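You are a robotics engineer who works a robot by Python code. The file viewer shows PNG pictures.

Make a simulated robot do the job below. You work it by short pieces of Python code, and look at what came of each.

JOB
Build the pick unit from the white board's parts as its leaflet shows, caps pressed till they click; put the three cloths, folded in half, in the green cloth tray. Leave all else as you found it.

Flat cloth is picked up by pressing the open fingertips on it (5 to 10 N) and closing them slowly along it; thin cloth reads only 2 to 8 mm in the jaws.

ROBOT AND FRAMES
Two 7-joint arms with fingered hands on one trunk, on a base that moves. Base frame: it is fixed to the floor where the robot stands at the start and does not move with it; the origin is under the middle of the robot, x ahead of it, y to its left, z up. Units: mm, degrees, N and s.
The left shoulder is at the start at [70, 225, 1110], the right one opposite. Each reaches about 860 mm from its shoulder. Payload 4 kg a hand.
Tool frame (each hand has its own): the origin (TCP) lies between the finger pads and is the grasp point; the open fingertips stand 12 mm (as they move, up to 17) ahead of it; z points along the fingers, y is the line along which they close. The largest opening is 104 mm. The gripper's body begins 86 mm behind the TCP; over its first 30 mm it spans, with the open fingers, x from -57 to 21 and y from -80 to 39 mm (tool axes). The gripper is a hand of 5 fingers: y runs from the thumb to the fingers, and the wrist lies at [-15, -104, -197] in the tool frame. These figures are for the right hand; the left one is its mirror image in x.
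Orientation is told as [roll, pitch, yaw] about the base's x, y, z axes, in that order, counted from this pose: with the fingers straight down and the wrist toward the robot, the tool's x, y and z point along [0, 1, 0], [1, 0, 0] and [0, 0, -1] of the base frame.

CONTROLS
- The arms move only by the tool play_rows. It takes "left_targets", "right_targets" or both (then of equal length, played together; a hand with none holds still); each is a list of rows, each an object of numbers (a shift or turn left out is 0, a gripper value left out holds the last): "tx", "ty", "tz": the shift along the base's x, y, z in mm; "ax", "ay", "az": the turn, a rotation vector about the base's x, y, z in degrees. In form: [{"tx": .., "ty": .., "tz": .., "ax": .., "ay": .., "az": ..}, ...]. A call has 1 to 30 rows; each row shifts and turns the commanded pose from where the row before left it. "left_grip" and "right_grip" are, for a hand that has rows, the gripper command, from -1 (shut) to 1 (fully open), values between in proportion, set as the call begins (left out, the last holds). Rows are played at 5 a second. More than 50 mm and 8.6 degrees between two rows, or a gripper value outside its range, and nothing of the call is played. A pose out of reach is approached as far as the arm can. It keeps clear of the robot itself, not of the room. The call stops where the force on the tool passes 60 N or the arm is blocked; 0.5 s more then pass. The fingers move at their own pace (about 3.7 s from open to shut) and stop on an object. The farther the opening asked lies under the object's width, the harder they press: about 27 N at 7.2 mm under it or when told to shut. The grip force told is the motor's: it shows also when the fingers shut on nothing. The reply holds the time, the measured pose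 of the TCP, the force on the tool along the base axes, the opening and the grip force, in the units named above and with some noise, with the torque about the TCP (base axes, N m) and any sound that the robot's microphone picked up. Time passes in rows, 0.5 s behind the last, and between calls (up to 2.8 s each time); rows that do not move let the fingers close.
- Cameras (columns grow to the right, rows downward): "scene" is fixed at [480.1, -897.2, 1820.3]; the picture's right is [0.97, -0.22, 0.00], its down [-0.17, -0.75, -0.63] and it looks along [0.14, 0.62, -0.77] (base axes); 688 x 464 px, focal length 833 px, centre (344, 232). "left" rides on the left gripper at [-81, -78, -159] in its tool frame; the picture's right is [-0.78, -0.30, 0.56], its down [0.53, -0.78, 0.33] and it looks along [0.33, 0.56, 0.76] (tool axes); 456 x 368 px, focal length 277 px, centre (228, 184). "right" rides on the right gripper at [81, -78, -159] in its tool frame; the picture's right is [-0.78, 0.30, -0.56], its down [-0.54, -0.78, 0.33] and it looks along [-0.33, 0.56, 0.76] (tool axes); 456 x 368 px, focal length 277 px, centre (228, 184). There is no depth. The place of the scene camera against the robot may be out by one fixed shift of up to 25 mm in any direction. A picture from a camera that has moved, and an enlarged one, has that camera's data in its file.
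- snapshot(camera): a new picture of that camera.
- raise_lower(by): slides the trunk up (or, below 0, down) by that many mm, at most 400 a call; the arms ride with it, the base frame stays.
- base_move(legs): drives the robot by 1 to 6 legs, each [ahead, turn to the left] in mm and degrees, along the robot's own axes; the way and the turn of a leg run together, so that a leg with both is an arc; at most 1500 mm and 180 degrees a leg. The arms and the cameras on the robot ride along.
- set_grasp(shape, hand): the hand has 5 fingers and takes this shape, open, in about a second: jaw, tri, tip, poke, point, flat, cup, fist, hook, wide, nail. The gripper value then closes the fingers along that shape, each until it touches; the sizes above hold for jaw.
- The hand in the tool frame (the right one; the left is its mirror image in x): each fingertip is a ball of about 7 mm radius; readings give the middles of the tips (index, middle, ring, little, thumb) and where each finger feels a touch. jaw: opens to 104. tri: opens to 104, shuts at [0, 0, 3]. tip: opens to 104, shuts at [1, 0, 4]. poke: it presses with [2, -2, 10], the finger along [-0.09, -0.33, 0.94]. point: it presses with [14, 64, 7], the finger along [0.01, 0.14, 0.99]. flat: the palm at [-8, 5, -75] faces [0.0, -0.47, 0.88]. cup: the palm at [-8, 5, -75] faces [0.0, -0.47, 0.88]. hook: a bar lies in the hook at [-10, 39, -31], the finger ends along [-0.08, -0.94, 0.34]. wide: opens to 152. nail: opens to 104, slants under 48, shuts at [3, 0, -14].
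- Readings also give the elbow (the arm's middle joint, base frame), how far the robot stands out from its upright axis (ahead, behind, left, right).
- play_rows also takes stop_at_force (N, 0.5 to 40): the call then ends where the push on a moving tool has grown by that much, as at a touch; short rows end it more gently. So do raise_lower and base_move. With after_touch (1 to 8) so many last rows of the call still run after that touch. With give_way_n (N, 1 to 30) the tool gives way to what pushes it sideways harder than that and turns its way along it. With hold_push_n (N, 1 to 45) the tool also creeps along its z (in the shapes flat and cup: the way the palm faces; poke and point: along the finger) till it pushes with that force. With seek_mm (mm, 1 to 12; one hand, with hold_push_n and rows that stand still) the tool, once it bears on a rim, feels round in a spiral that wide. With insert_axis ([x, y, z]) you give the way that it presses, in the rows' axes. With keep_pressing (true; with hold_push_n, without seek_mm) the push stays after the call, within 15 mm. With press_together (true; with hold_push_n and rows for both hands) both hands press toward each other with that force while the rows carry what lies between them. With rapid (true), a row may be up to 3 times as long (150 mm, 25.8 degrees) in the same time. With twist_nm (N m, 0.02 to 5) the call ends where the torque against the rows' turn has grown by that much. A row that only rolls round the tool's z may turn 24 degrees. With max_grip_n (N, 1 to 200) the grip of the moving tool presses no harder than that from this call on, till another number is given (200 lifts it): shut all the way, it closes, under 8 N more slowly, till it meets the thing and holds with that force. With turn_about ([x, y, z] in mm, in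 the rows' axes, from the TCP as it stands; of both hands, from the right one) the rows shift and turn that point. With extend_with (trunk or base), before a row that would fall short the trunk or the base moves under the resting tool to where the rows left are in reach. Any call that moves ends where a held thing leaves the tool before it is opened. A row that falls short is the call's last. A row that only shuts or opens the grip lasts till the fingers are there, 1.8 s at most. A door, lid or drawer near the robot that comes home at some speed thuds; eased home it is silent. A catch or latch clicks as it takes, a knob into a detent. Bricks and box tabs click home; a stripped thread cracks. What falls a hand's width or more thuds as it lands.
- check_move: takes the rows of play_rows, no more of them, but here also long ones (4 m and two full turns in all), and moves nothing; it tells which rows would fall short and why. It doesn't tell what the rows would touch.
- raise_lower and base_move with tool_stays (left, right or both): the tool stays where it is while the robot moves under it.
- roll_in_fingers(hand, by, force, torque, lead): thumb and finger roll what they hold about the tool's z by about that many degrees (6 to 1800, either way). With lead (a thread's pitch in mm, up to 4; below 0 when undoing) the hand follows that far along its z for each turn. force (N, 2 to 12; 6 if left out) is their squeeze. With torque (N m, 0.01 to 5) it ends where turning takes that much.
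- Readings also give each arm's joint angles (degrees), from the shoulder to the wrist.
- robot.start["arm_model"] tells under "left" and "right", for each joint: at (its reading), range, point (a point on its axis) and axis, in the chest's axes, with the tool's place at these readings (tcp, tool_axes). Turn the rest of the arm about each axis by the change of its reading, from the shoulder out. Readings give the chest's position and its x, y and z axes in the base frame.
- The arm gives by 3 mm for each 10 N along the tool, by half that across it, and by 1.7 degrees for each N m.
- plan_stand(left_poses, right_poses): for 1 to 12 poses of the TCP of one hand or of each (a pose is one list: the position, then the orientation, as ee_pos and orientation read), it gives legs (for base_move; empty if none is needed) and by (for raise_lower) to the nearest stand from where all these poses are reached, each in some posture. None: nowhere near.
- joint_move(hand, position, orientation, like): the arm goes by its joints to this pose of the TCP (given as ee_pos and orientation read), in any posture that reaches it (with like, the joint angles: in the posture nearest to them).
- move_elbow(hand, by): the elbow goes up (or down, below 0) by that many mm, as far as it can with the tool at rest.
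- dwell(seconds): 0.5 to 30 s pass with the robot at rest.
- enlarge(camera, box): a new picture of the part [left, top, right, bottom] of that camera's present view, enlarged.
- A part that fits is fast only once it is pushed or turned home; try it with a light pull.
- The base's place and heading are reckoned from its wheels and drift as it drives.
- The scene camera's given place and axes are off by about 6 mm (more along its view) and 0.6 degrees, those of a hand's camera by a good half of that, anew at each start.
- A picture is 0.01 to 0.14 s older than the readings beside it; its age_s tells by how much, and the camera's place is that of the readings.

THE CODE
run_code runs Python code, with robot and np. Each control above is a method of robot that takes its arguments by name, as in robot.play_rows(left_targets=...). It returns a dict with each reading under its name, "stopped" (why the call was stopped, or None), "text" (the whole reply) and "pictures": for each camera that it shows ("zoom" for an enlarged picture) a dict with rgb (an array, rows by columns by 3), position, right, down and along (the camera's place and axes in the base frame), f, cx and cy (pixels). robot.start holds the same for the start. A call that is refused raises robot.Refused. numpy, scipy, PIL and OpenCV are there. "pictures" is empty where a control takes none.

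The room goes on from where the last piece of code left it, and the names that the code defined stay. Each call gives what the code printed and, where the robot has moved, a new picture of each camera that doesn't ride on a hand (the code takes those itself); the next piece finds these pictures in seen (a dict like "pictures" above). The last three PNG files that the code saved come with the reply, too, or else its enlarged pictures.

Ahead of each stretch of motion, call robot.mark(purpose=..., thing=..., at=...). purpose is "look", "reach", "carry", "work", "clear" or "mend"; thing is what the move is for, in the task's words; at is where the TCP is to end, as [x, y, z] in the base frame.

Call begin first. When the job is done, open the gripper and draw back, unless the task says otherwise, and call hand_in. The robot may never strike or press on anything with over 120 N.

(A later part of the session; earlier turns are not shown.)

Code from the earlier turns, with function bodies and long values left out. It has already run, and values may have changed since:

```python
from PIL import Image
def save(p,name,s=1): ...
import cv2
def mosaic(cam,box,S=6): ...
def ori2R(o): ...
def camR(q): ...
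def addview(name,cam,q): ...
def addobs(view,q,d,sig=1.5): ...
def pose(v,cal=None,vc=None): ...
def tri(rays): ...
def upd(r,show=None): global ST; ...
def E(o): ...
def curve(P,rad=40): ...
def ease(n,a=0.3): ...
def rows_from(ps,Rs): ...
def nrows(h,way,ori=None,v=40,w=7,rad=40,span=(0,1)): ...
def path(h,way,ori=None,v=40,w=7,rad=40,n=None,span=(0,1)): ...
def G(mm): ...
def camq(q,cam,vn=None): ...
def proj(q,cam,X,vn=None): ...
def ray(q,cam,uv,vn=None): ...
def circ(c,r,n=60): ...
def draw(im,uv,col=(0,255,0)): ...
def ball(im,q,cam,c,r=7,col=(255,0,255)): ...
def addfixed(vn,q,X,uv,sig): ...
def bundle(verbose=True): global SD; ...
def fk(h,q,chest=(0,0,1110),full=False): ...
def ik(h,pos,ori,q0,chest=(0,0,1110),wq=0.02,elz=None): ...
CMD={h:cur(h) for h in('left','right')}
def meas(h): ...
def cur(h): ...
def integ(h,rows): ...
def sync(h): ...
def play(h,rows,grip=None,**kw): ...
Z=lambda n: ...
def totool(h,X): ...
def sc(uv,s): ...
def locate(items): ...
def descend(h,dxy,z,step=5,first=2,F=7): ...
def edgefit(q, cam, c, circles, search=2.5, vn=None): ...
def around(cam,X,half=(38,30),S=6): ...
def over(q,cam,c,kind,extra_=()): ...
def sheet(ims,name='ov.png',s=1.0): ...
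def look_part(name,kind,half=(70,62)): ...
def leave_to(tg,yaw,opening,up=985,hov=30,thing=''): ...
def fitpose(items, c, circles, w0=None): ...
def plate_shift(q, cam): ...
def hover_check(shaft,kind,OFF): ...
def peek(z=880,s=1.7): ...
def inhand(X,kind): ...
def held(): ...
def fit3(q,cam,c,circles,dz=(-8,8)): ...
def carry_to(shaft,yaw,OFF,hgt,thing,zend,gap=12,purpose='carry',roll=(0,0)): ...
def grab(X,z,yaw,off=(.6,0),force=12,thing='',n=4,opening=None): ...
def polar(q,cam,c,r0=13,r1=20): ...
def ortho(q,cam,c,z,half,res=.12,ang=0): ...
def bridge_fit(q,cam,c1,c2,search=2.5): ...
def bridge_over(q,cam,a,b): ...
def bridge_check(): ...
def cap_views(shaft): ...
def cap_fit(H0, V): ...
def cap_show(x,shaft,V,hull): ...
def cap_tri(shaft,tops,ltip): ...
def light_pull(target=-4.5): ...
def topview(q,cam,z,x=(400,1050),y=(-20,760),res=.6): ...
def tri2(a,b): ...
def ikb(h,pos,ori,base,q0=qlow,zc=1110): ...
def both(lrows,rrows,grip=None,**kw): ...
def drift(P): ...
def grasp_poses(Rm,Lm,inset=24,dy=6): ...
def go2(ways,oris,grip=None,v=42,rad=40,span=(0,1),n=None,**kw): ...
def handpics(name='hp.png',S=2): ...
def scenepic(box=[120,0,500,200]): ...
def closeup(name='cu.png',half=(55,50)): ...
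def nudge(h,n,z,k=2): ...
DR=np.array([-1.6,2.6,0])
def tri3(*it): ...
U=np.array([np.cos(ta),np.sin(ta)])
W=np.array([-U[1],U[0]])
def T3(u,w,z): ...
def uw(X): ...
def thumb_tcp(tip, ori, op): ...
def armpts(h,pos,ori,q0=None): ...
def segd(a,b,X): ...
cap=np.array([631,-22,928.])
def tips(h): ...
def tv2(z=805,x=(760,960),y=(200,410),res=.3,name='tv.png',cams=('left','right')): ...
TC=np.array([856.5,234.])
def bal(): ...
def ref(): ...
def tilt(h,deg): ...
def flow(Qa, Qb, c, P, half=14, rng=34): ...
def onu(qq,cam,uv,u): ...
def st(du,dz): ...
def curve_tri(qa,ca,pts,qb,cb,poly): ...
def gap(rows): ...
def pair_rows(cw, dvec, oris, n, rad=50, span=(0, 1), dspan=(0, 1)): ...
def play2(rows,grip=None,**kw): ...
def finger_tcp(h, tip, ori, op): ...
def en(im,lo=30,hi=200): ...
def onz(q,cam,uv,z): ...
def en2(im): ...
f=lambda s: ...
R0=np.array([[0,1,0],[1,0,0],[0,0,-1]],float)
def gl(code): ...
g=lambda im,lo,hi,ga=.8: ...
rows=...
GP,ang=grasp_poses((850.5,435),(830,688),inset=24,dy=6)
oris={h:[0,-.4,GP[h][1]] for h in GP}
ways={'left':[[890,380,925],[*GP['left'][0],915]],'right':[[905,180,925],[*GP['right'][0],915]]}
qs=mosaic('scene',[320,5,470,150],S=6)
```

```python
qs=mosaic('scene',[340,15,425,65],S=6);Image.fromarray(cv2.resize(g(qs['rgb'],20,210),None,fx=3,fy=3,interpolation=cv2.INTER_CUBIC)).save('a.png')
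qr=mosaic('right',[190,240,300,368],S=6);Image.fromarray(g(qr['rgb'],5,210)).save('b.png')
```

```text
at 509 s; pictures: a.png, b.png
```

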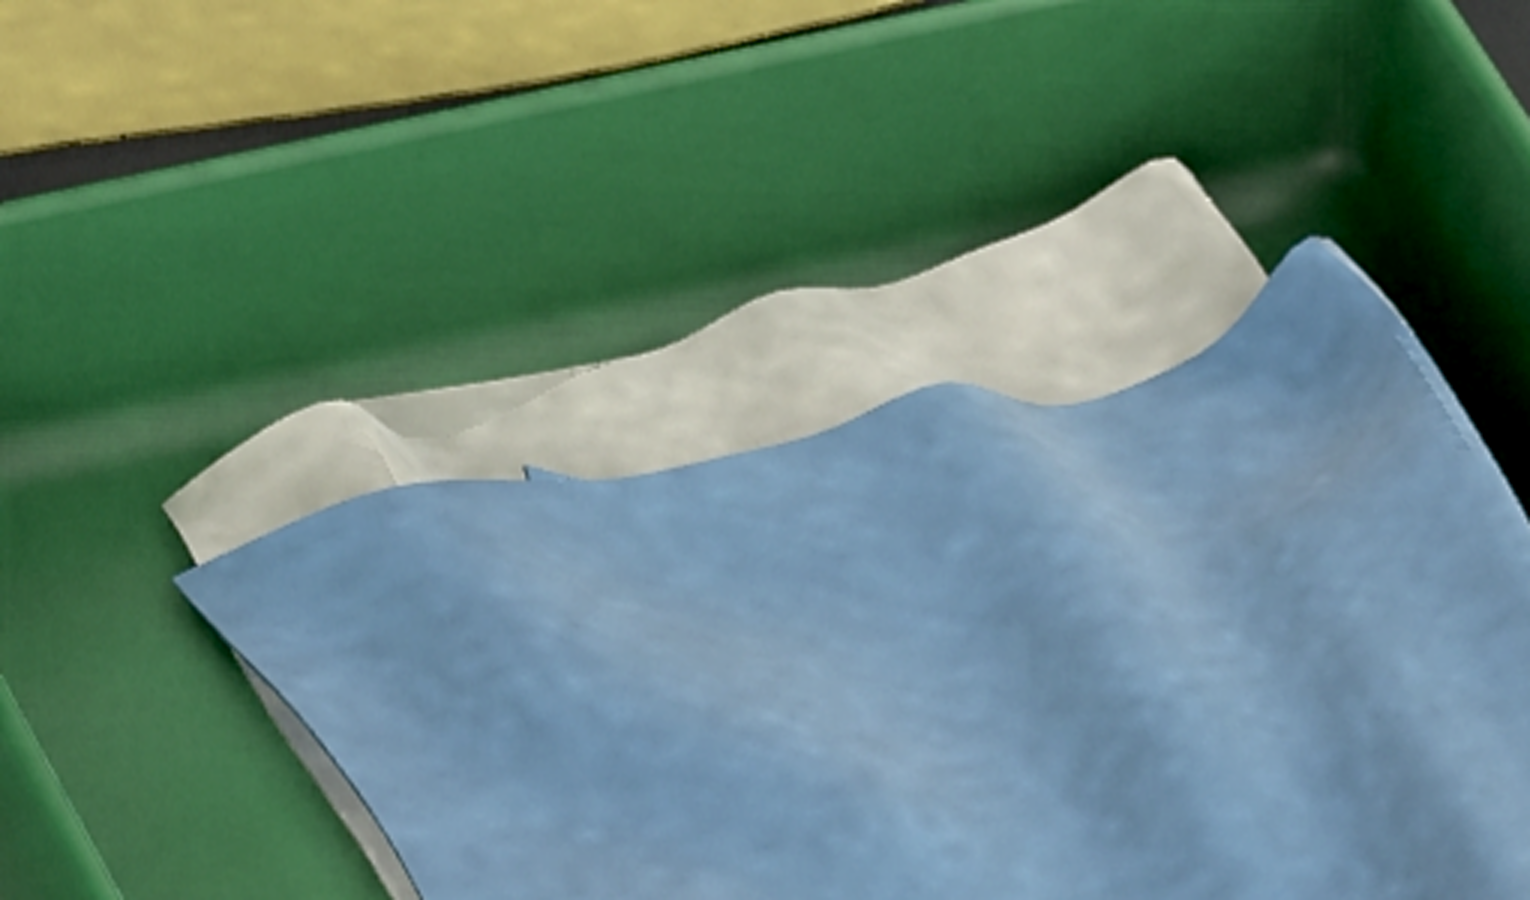

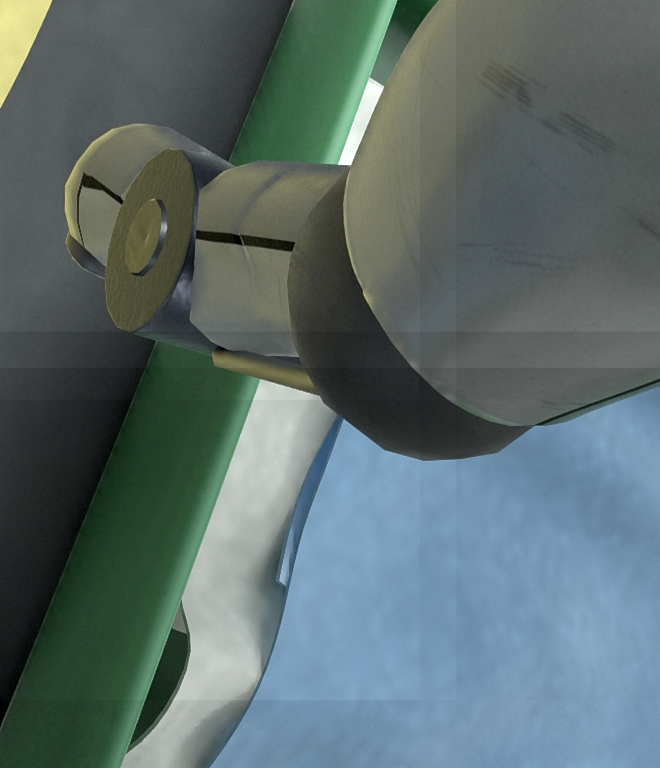

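```python
X,e=tri3((qr,'right',(277,582)),(qs,'scene',(527/3,466/3)));print('blue bot L',X,e,uw(X))
for nm,s_,z in [('blue top L',(175,578),809),('white top L',(165,505),806),('blue fold L',(1315,238),830),('hump',(950,383),822)]: print(nm,uw(onz(qs,'scene',(s_[0]/3,s_[1]/3),z)))
for h in GP: CMD[h]=meas(h)
ways={'left':[thumb_tcp(T3(-46,110,868),[0,-18,-3],33)],'right':[[850,260,918],T3(22,-90,880)]}
oris={'left':[0,-18,-3],'right':[0,-8,9]}
ways['left']=[[810,440,915]]+ways['left']
robot.mark(purpose="mend",thing="uneven corners of the blue cloth in the tray",at=[float(v) for v in ways['right'][-1].round()])
r=go2(ways,oris,G(31),v=40,rad=50,span=(0.1,1))
SA={c:mosaic(c,[0,0,456,368],S=3) for c in('left','right')}
sheet([g(SA['left']['rgb'][250:,400:],5,200),g(SA['right']['rgb'][250:,:968],5,200)],'a.png')
```

```text
blue bot L [828. 353. 815.] [0.7, 0.7] [-15.3 121.4]
blue top L [-53.6 123.8]
white top L [-49.  139.6]
blue fold L [ 72.  112.2]
hump [ 30.1 111.6]
left pos [821.3, 336.7, 878.3] ori [-0.2, -17.9, -2.8] F [0.8, 0.2, 0.0] M [0.01, 0.05, 0.06] open 31.9 gf 0.0
right pos [887.9, 146.9, 880.5] ori [-0.2, -8.0, 9.0] F [-1.5, 2.1, 1.8] M [-0.23, 0.0, -0.22] open 32.3 gf 0.0
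  > left joints allow a turn about the tool's z of: [40.0, -60.0]
  > right joints allow a turn about the tool's z of: [90.0, -60.0]
at 512 s; pictures: scene, a.png
```

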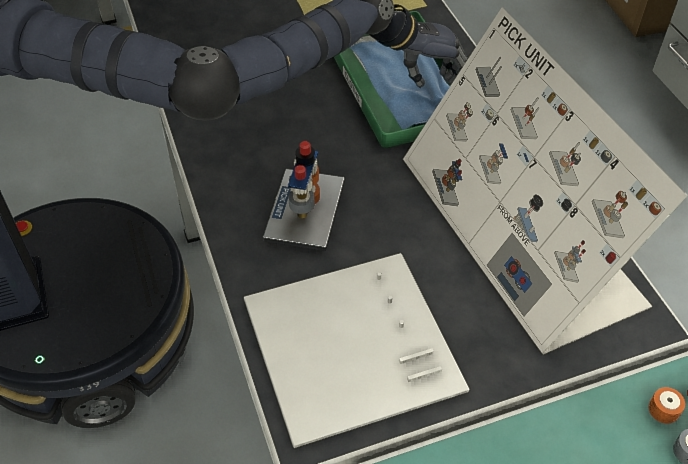

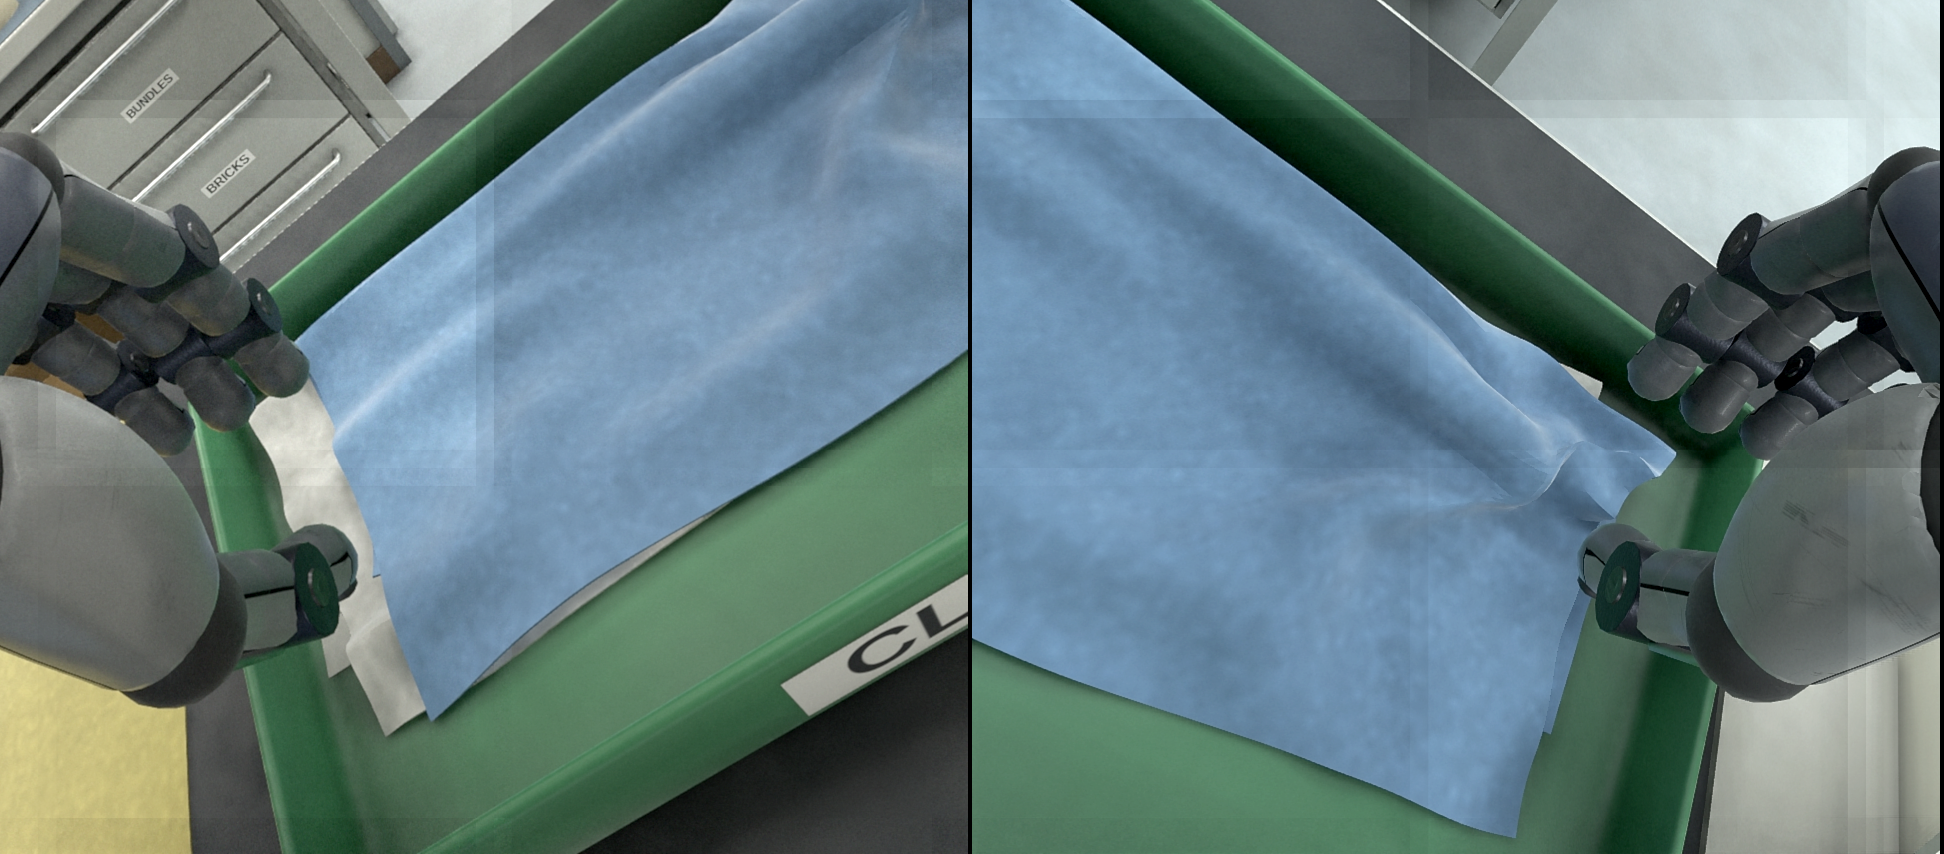

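```python
SA['scene']=mosaic('scene',[320,5,470,150],S=6)
def sweep(views,us,ws,zs,sg=5):
    uu,ww=np.meshgrid(us,ws,indexing='ij');base=TC+uu[...,None]*U+ww[...,None]*W
    hp={}
    for c,q in views.items():
        hp[c]=q['rgb'].astype(np.float32).mean(2)
    best=[]
    for z in zs:
        ims=[]
        for c,q in views.items():
            P=np.c_[base.reshape(-1,2),np.full(uu.size,z)]-(DR if c=='scene' else 0)
            uv=proj(q,c.rstrip('2'),P).reshape(*uu.shape,2).astype(np.float32)
            im=cv2.remap(hp[c],uv[...,0],uv[...,1],cv2.INTER_LINEAR,borderValue=0)
            im=cv2.GaussianBlur(im,(0,0),1.2)-cv2.GaussianBlur(im,(0,0),5)
            ims.append(im/np.sqrt(cv2.GaussianBlur(im*im,(0,0),sg*2)+1e-3))
        best.append(cv2.GaussianBlur(ims[0]*ims[1],(0,0),sg*2))
    best=np.array(best);return np.array(zs)[best.argmax(0)],best.max(0)
us=np.arange(-60,90,.5);ws=np.arange(-135,135,.5);zs=np.arange(803,840,.75)
outs=[]
for pair in (('left','right'),('right','scene')):
    H_,C_=sweep({c:SA[c] for c in pair},us,ws,zs,sg=4)
    col=cv2.applyColorMap(np.clip((H_-803)/33*255,0,255).astype(np.uint8),cv2.COLORMAP_TURBO)[...,::-1].copy();col[C_<.45]=0
    outs.append(cv2.resize(col[::-1,::-1],None,fx=2,fy=2,interpolation=cv2.INTER_NEAREST))
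    for w_ in (40,0,-30,-60,-80,-100):
        j=np.argmin(abs(ws-w_));print(pair[1],w_,' '.join(('%d'%(H_[i,j]-800) if C_[i,j]>.45 else '.').rjust(2) for i in range(20,len(us),10)))
print('u      ',us[20::10])
Image.fromarray(np.vstack(outs)).save('a.png')
```

```text
right 40  .  .  .  .  .  .  .  .  .  9  .  .  .  .  9 13 14 14 15 16 20 22 22  . 28 27 27  .
right 0  7  .  . 13 13 12 11  9  9  8  8  8  8  7  8  9 10 12 19 22 27 26 24  . 30 29  .  .
right -30  .  .  .  .  . 16 15 15 14  . 10  9  8  8  8  8 14 15 12  . 28 27 25 31 30  .  .  .
right -60  .  .  .  .  .  .  .  .  .  .  . 22 21 18 16  . 15 14  . 29 27 27  . 27 25 24  . 30
right -80  .  .  .  .  .  .  .  .  .  .  .  .  .  .  . 19 18 15 28 27 26  .  .  .  . 24  . 27
right -100  .  .  .  .  .  .  .  .  .  .  .  .  .  .  .  .  .  .  .  . 26 25 19 26 25  . 18  .
scene 40  .  .  .  .  .  .  .  .  .  9  .  .  .  .  .  .  .  .  .  .  .  . 21  .  5  .  .  .
scene 0 10  .  .  . 14 13 10  9  9  9  8  8  .  .  .  .  .  .  .  . 36 27 26 33 31 29  .  .
scene -30  8  8  . 12  3 16  .  .  .  .  .  .  .  .  .  .  .  .  .  . 30 29 27 36  .  .  .  .
scene -60  9  8  . 12 12 12 12 11 11 11 18 24 24 21  . 25 22 12  9 28 27 26 39 33 27  .  .  .
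scene -80  9  9  .  . 10 11 11 11 11 11 11 11 12  . 23 24 25  .  . 29 27  .  .  .  .  .  .  .
scene -100  9  9  .  . 11 12 12 12 12 11 11  .  .  .  .  .  .  .  .  .  .  .  .  .  .  .  .  .
u       [-50. -45. -40. -35. -30. -25. -20. -15. -10.  -5.   0.   5.  10.  15.  20.  25.  30.  35.  40.  45.  50.  55.  60.  65.  70.  75.  80.  85.]
at 512 s; pictures: a.png
```

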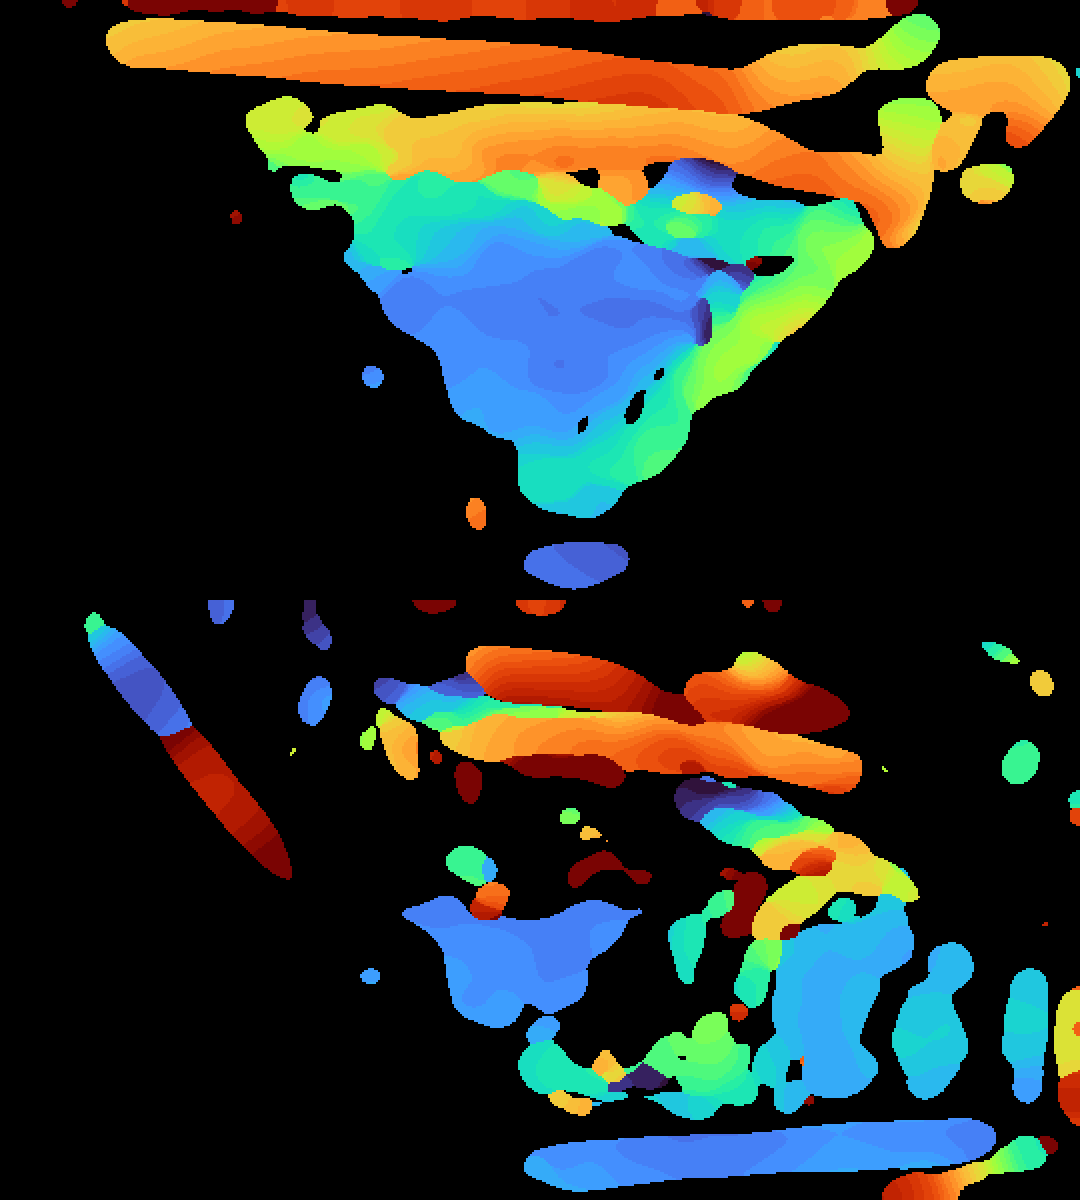

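```python
for nm,c,a_,z in [('blue top R','right',(1515-972,837+250),807),('blue bot R','right',(1550-972,733+250),808),('edge R','right',(1400-972,792+250),807),('blue top L','left',(431+400,720+250),808),('blue bot L','left',(372+400,576+250),815),('white top L','left',(387+400,735+250),806),('white bot L','left',(329+400,677+250),807),('edge L','left',(500+400,660+250),812)]:
    print(nm,uw(onz(SA[c],c,a_,z)))
for h in GP: CMD[h]=meas(h)
oris={'left':[0,-18,-10],'right':[-14,-18,9]};op=31
TP={'left':(-45,111,812.6),'right':(-35,-112,812.0)}
def ttcp(h,tip,ori,op):
    Rm=E(ori).as_matrix()@R0;return np.array(tip,float)-Rm@np.array([0,-(op/2+8),3.4])
ways={h:[ttcp(h,T3(TP[h][0],TP[h][1],TP[h][2]+26),oris[h],op),ttcp(h,T3(TP[h][0],TP[h][1],TP[h][2]+8),oris[h],op)] for h in TP}
rows={h:path(h,ways[h],oris[h],rad=15,n=8,span=(0,.75)) for h in ways}
print(robot.check_move(left_targets=rows['left'],right_targets=rows['right'])['text'])
q,e,P=armpts('right',ways['right'][-1],oris['right']);print(round(segd(P[3],P[5],cap)))
```

```text
blue top R [ -43.9 -124.5]
blue bot R [ -19.1 -124.4]
edge R [-45.4 -91.5]
blue top L [-54.6 125.2]
blue bot L [-15.7 122.9]
white top L [-50.6 138.8]
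white bot L [-28.5 149.4]
edge L [-53.8 101.4]
every row is in reach
left fingertips at the last pose, as now bent (base frame): [[841.0, 326.0, 834.0], [844.0, 343.0, 834.0], [846.0, 359.0, 838.0], [847.0, 375.0, 851.0], [799.0, 340.0, 821.0]]
right fingertips at the last pose, as now bent (base frame): [[878.0, 132.0, 833.0], [879.0, 115.0, 837.0], [879.0, 100.0, 844.0], [878.0, 88.0, 859.0], [835.0, 119.0, 821.0]]
113
at 512 s; pictures: scene
```

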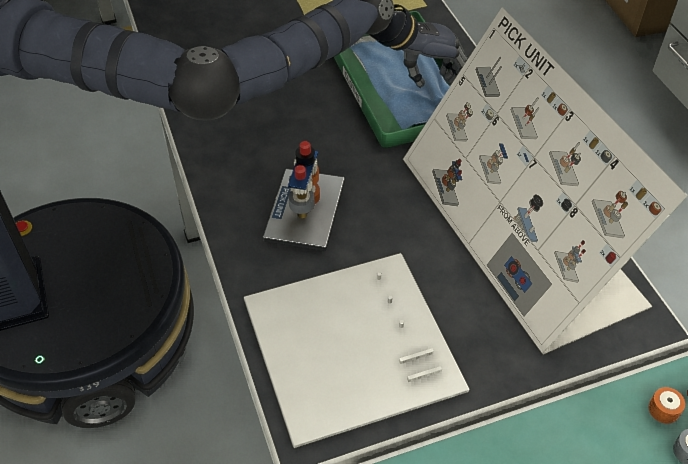

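```python
TP={'left':(-47,111,812.4),'right':(-36,-113,811.8)}
ways={h:[ttcp(h,T3(TP[h][0],TP[h][1],TP[h][2]+26),oris[h],op),ttcp(h,T3(*TP[h]),oris[h],op)] for h in TP}
rows={h:path(h,ways[h],oris[h],rad=15,n=9,span=(0,.65)) for h in ways}
robot.mark(purpose="mend",thing="upper corners of the blue cloth, eased over the lower ones",at=[float(v) for v in (ways['right'][-1]+np.r_[U*15,0]).round()])
r=play2(rows)
for h in TP: t_=tips(h)[4];print(h,uw(t_),t_[2])
closeup()
```

```text
left pos [817.4, 335.9, 823.8] ori [0.3, -18.1, -10.1] F [0.3, -1.1, 1.4] M [0.02, 0.19, 0.14] open 31.9 gf 0.1
right pos [854.3, 122.5, 823.6] ori [-13.8, -18.1, 9.3] F [-1.9, 1.6, 3.9] M [-0.16, 0.11, -0.12] open 32.3 gf 0.1
  > right_touch: [-, -, -, -, [3.2, -24.9, 12.8]]
  > left joints allow a turn about the tool's z of: [30.0, -70.0]
  > right joints allow a turn about the tool's z of: [130.0, -30.0]
left [-48.5 111.1] 813.3
right [ -35.4 -112.2] 815.1
at 514 s; pictures: scene, cu.png
```

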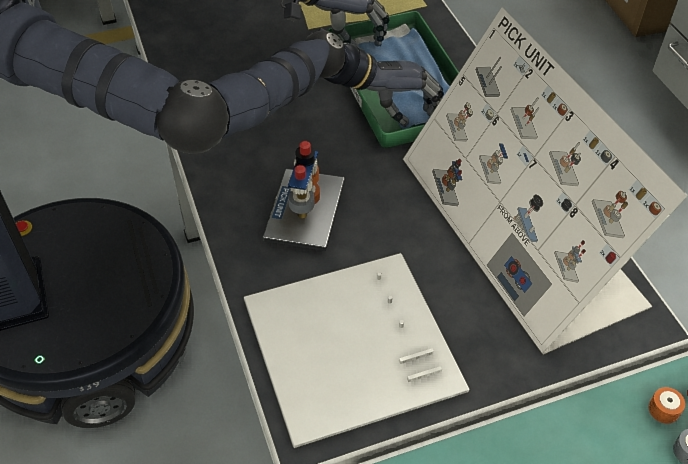

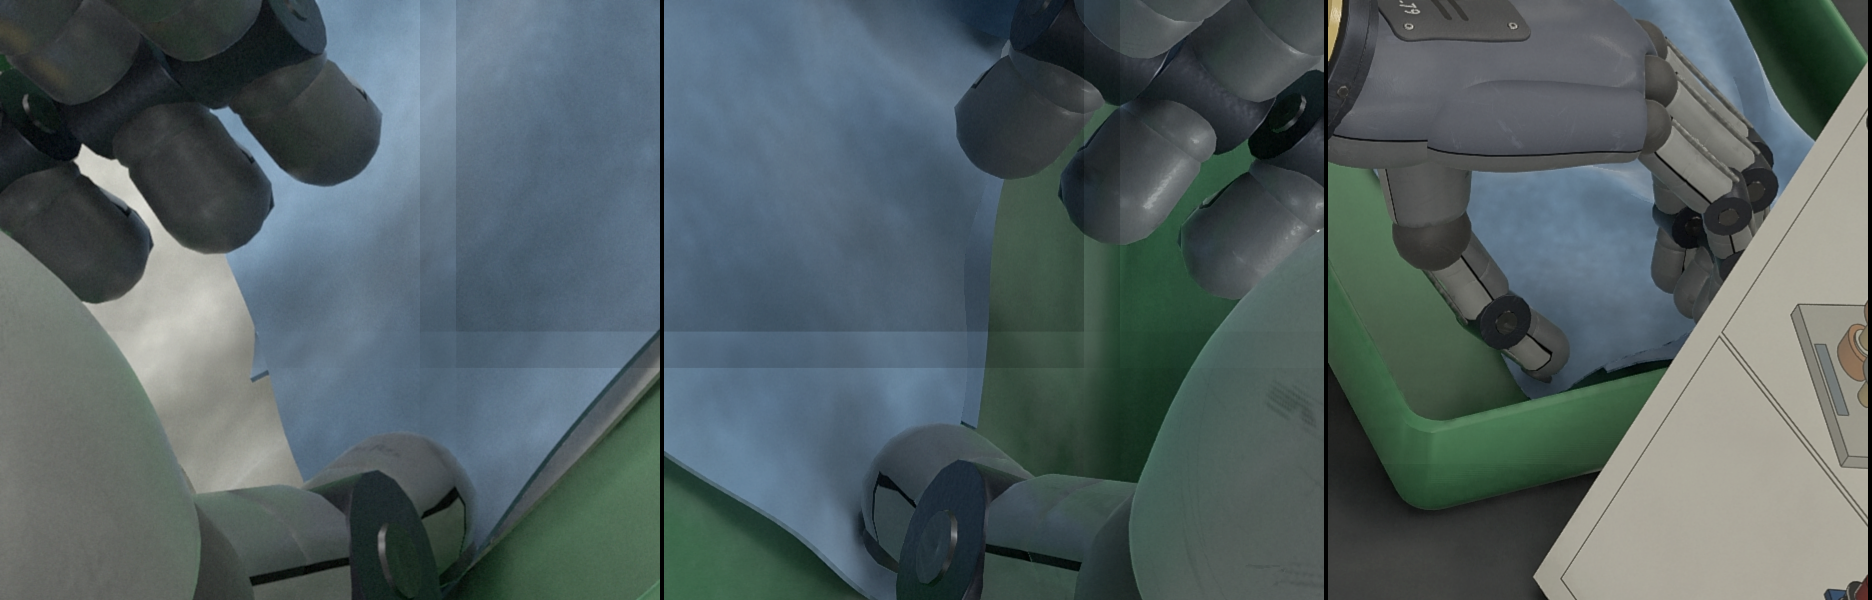

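```python
ee=np.diff(ease(6))
lr=[{'tz':-1.3}]+[dict(tx=float(U[0]*24*k),ty=float(U[1]*24*k)) for k in ee]
rr=[{'tz':0.0}]+[dict(tx=float(U[0]*15*k),ty=float(U[1]*15*k)) for k in ee]
r=both(lr,rr,stop_at_force=14)
for h in TP: t_=tips(h)[4];print(h,uw(t_),t_[2])
SB={c:mosaic(c,[0,0,456,368],S=3) for c in('left','right')}
sheet([g(SB['left']['rgb'][250:,400:],5,200),g(SB['right']['rgb'][250:,:968],5,200)],'a.png');closeup()
```

```text
left pos [840.9, 338.6, 824.4] ori [0.3, -18.0, -10.0] F [-1.4, -1.5, 4.9] M [0.15, 0.09, 0.1] open 29.6 gf 0.1
right pos [867.5, 124.1, 825.0] ori [-13.9, -18.0, 9.3] F [-2.9, -1.2, 4.4] M [0.05, 0.07, 0.06] open 28.9 gf 0.2
  > right_touch: [-, -, -, -, [3.5, -28.1, 12.7]]
  > left joints allow a turn about the tool's z of: [30.0, -60.0]
  > right joints allow a turn about the tool's z of: [120.0, -30.0]
left [-24.8 111.2] 813.9
right [ -22.4 -113.2] 813.7
at 516 s; pictures: scene, a.png, cu.png
```

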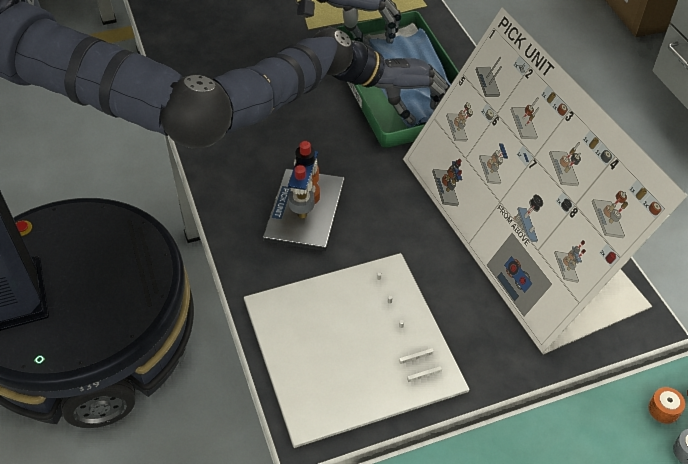

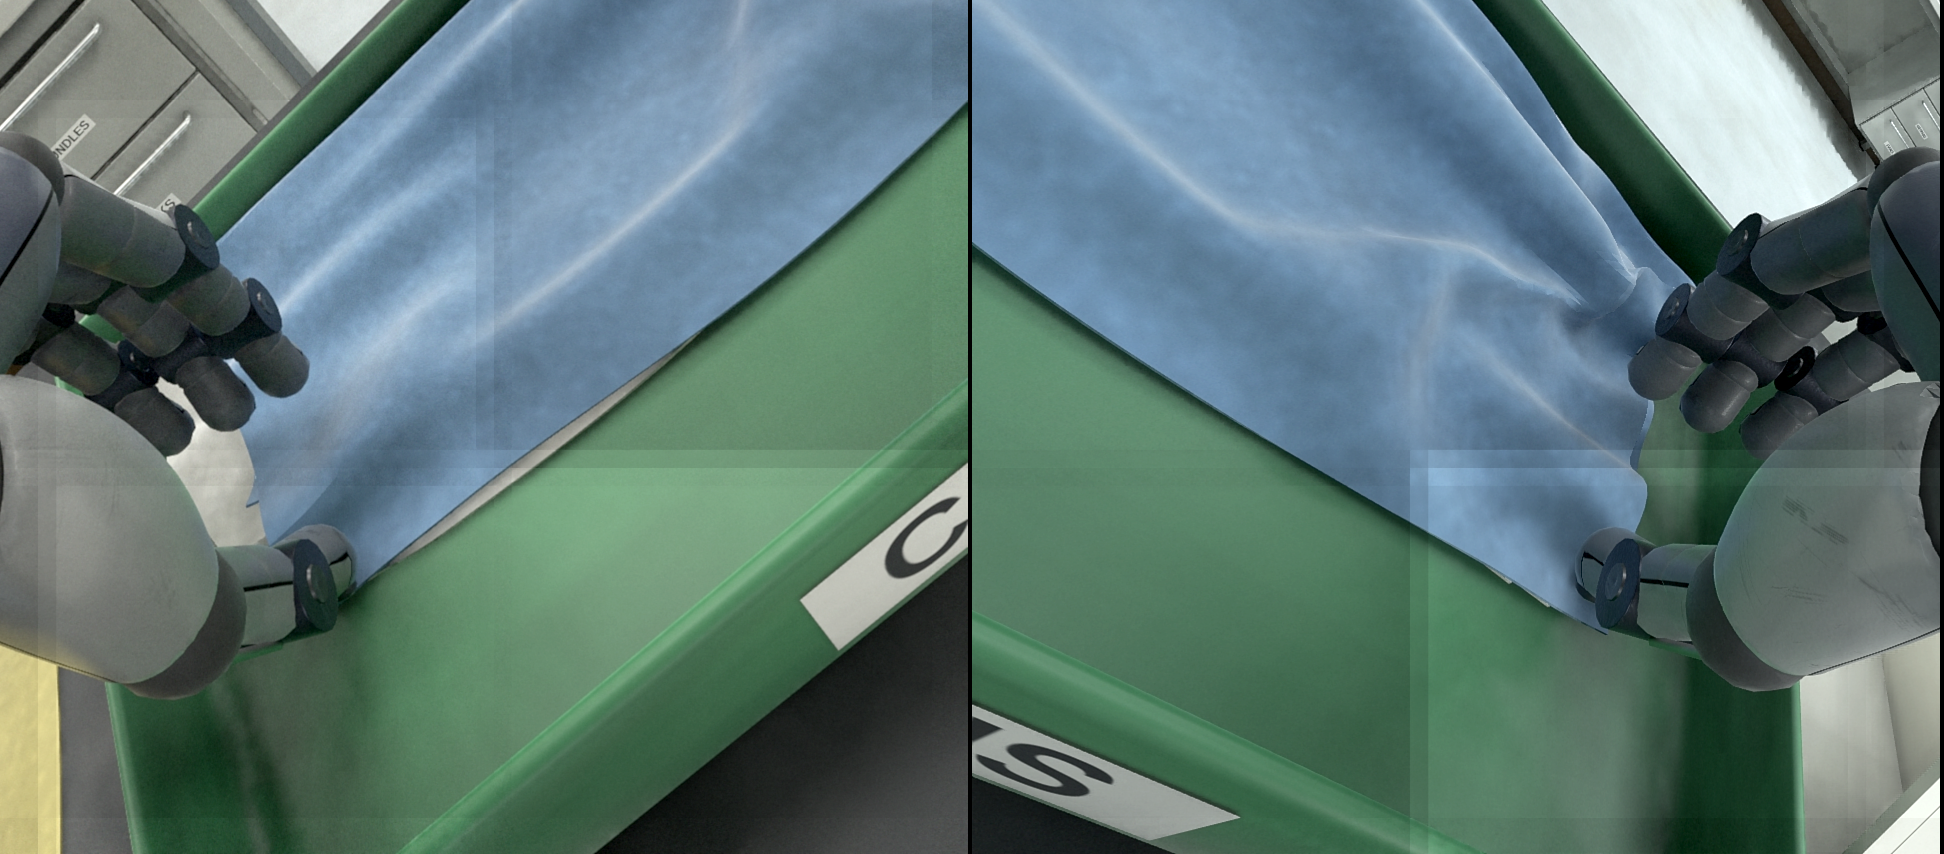

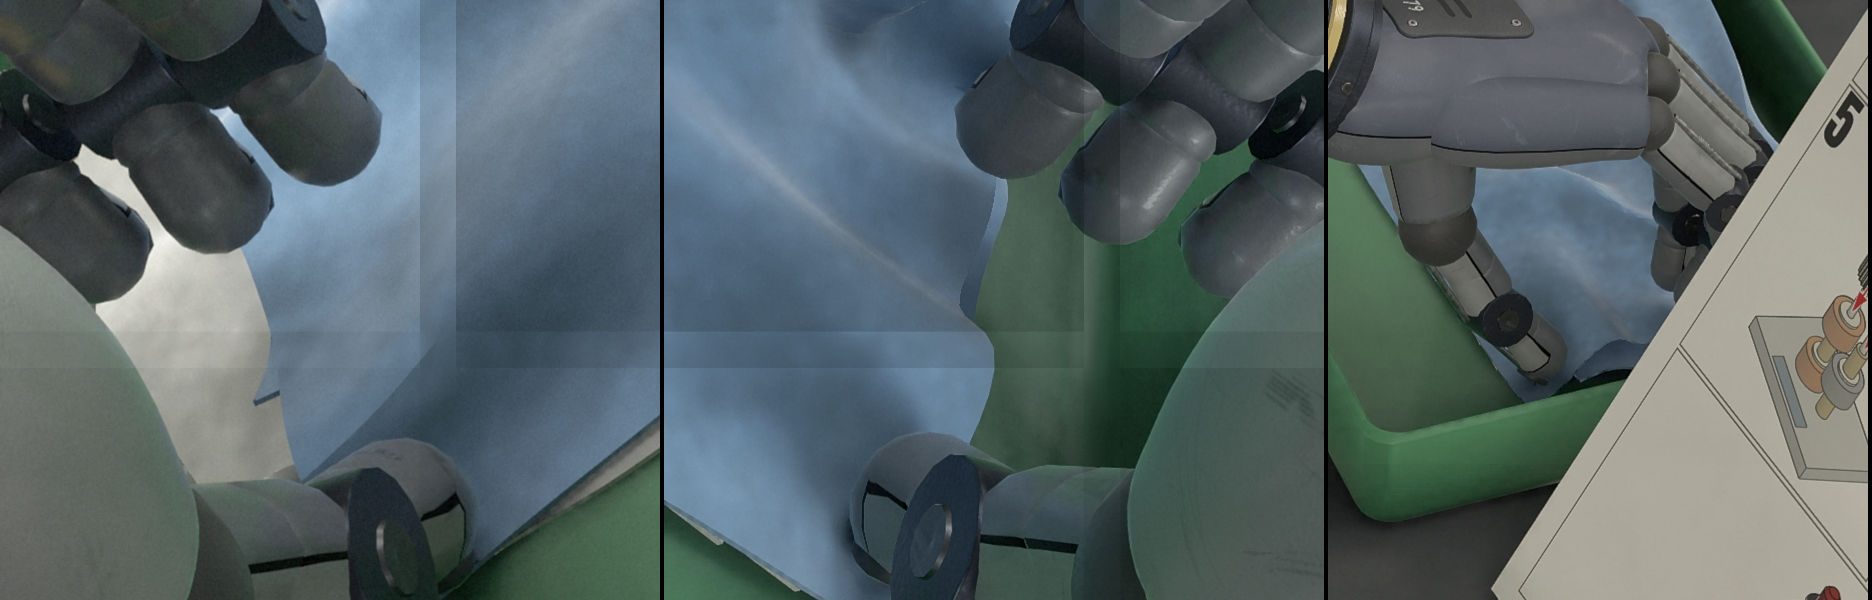

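```python
qs=mosaic('scene',[320,5,470,150],S=6)
for nm,c,a_,z in [('blue bot L','left',(245+400,505+250),815),('blue bot L','left',(245+400,505+250),810),('edge L','left',(500+400,480+250),812),('edge mid','left',(800+400,252+250),808),('edge R','right',(1400-972,517+250),807),('top R','right',(1607-972,635+250),807),('white R1','right',(1510-972,583+250),807),('white R2','right',(1549-972,607+250),807)]:
    print(nm,z,uw(onz(SB[c],c,a_,z)))
q1=mosaic('scene',[380,95,450,140],S=6);q2=mosaic('scene',[340,10,440,70],S=6)
Image.fromarray(cv2.resize(g(q1['rgb'],5,150,.7),None,fx=3,fy=3,interpolation=cv2.INTER_CUBIC)).save('a.png')
Image.fromarray(cv2.resize(g(q2['rgb'],5,210,.7),None,fx=2.5,fy=2.5,interpolation=cv2.INTER_CUBIC)).save('b.png')
```

```text
blue bot L 815 [  4.1 124.1]
blue bot L 810 [  9.6 126.5]
edge L 812 [-37.5  73.3]
edge mid 808 [-41.2   3.7]
edge R 807 [-37.7 -64.7]
top R 807 [ -33.  -122.6]
white R1 807 [-36. -93.]
white R2 807 [ -35.5 -104.4]
at 516 s; pictures: a.png, b.png
```

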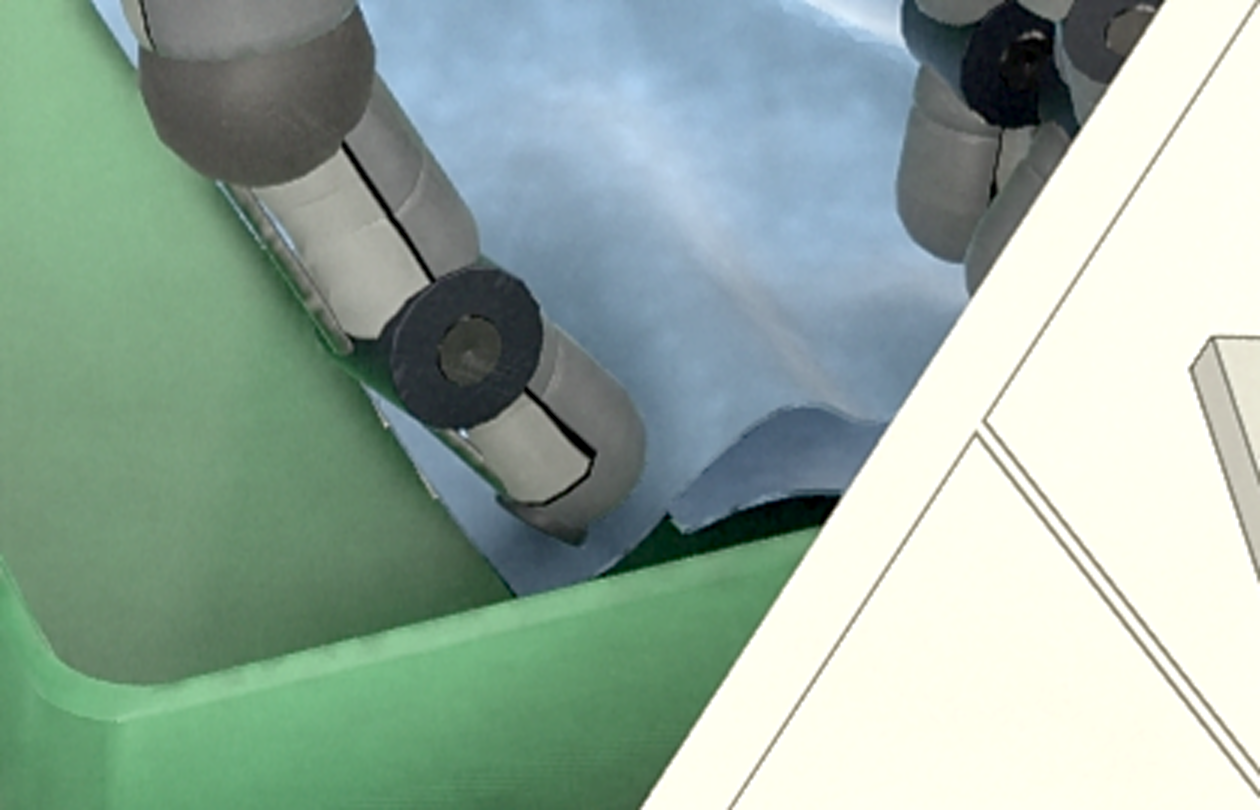

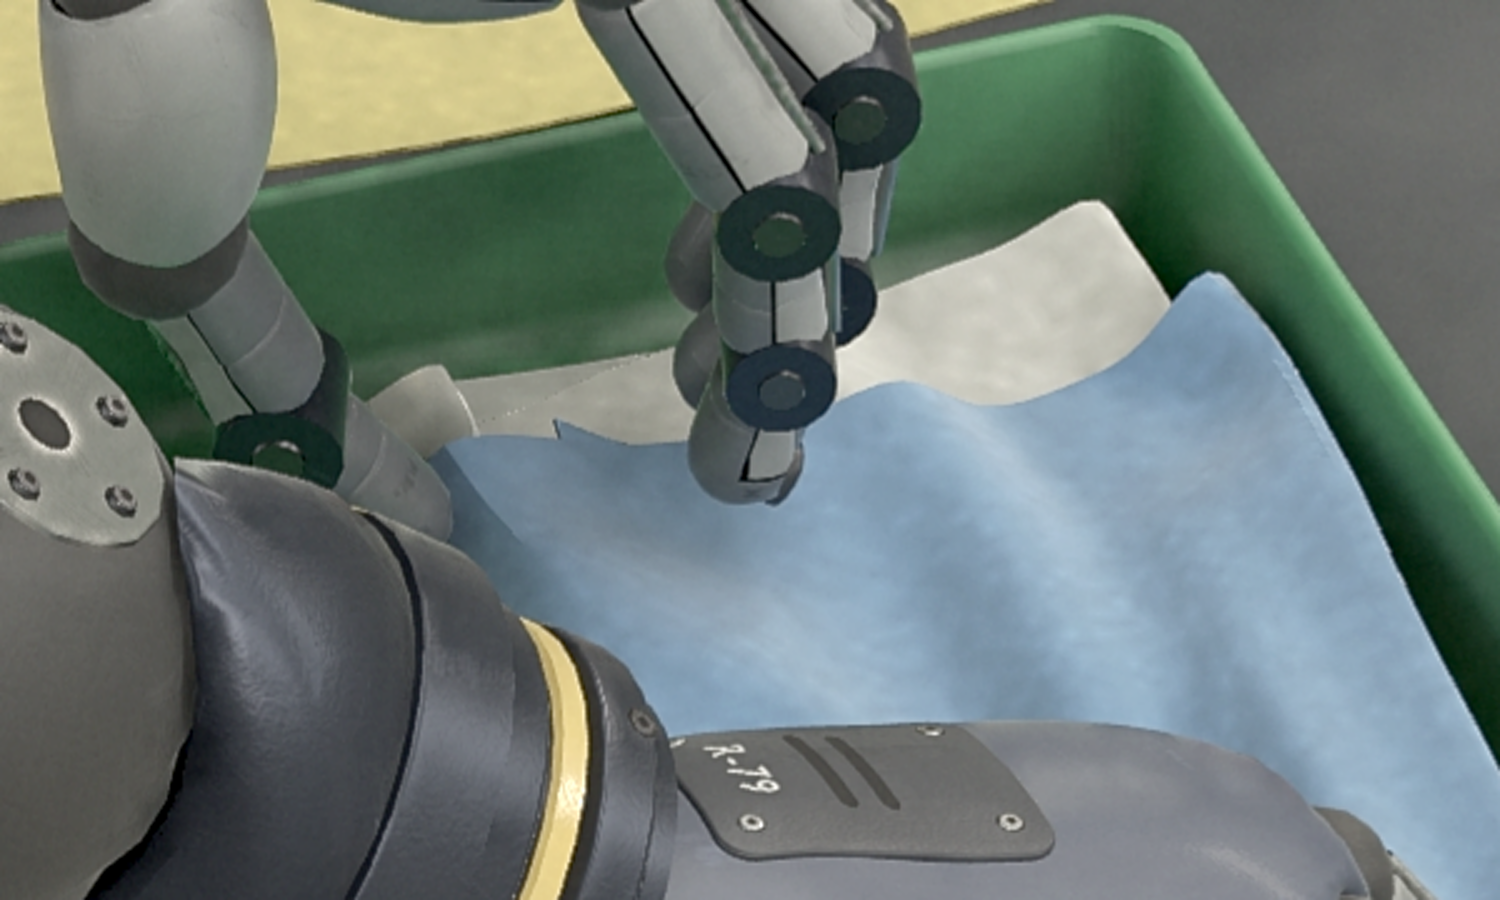

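```python
X,e=tri3((SB['left'],'left',(645,755)),(q2,'scene',(556/2.5,420/2.5)));print('blue bot L',X,e,uw(X))
ee=np.diff(ease(5))
lr=[dict(tx=float(U[0]*11*k),ty=float(U[1]*11*k)) for k in ee]
rr=[dict(tz=float(40*k)) for k in ee]
r=both(lr,rr,stop_at_force=14)
t_=tips('left')[4];print(uw(t_),t_[2])
SB={c:mosaic(c,[0,0,456,368],S=3) for c in('left','right')}
sheet([g(SB['left']['rgb'][250:,400:],5,200),g(SB['right']['rgb'][250:,:968],5,200)],'a.png')
q2=mosaic('scene',[340,10,440,70],S=6)
Image.fromarray(cv2.resize(g(q2['rgb'],5,210,.7),None,fx=2.5,fy=2.5,interpolation=cv2.INTER_CUBIC)).save('b.png')
```

```text
blue bot L [845. 357. 817.] [0.0, 0.0] [  2.1 123.5]
left pos [852.7, 339.4, 824.1] ori [0.3, -18.0, -10.0] F [-1.2, -1.4, 5.0] M [-0.04, 0.17, 0.09] open 31.2 gf 0.0
right pos [869.3, 123.5, 862.4] ori [-13.8, -18.1, 9.3] F [-1.0, 0.7, -1.2] M [-0.19, -0.26, -0.14] open 32.3 gf 0.0
  > left joints allow a turn about the tool's z of: [20.0, -50.0]
  > right joints allow a turn about the tool's z of: [120.0, -30.0]
[-13.  110.7] 813.6
at 519 s; pictures: scene, a.png, b.png
```

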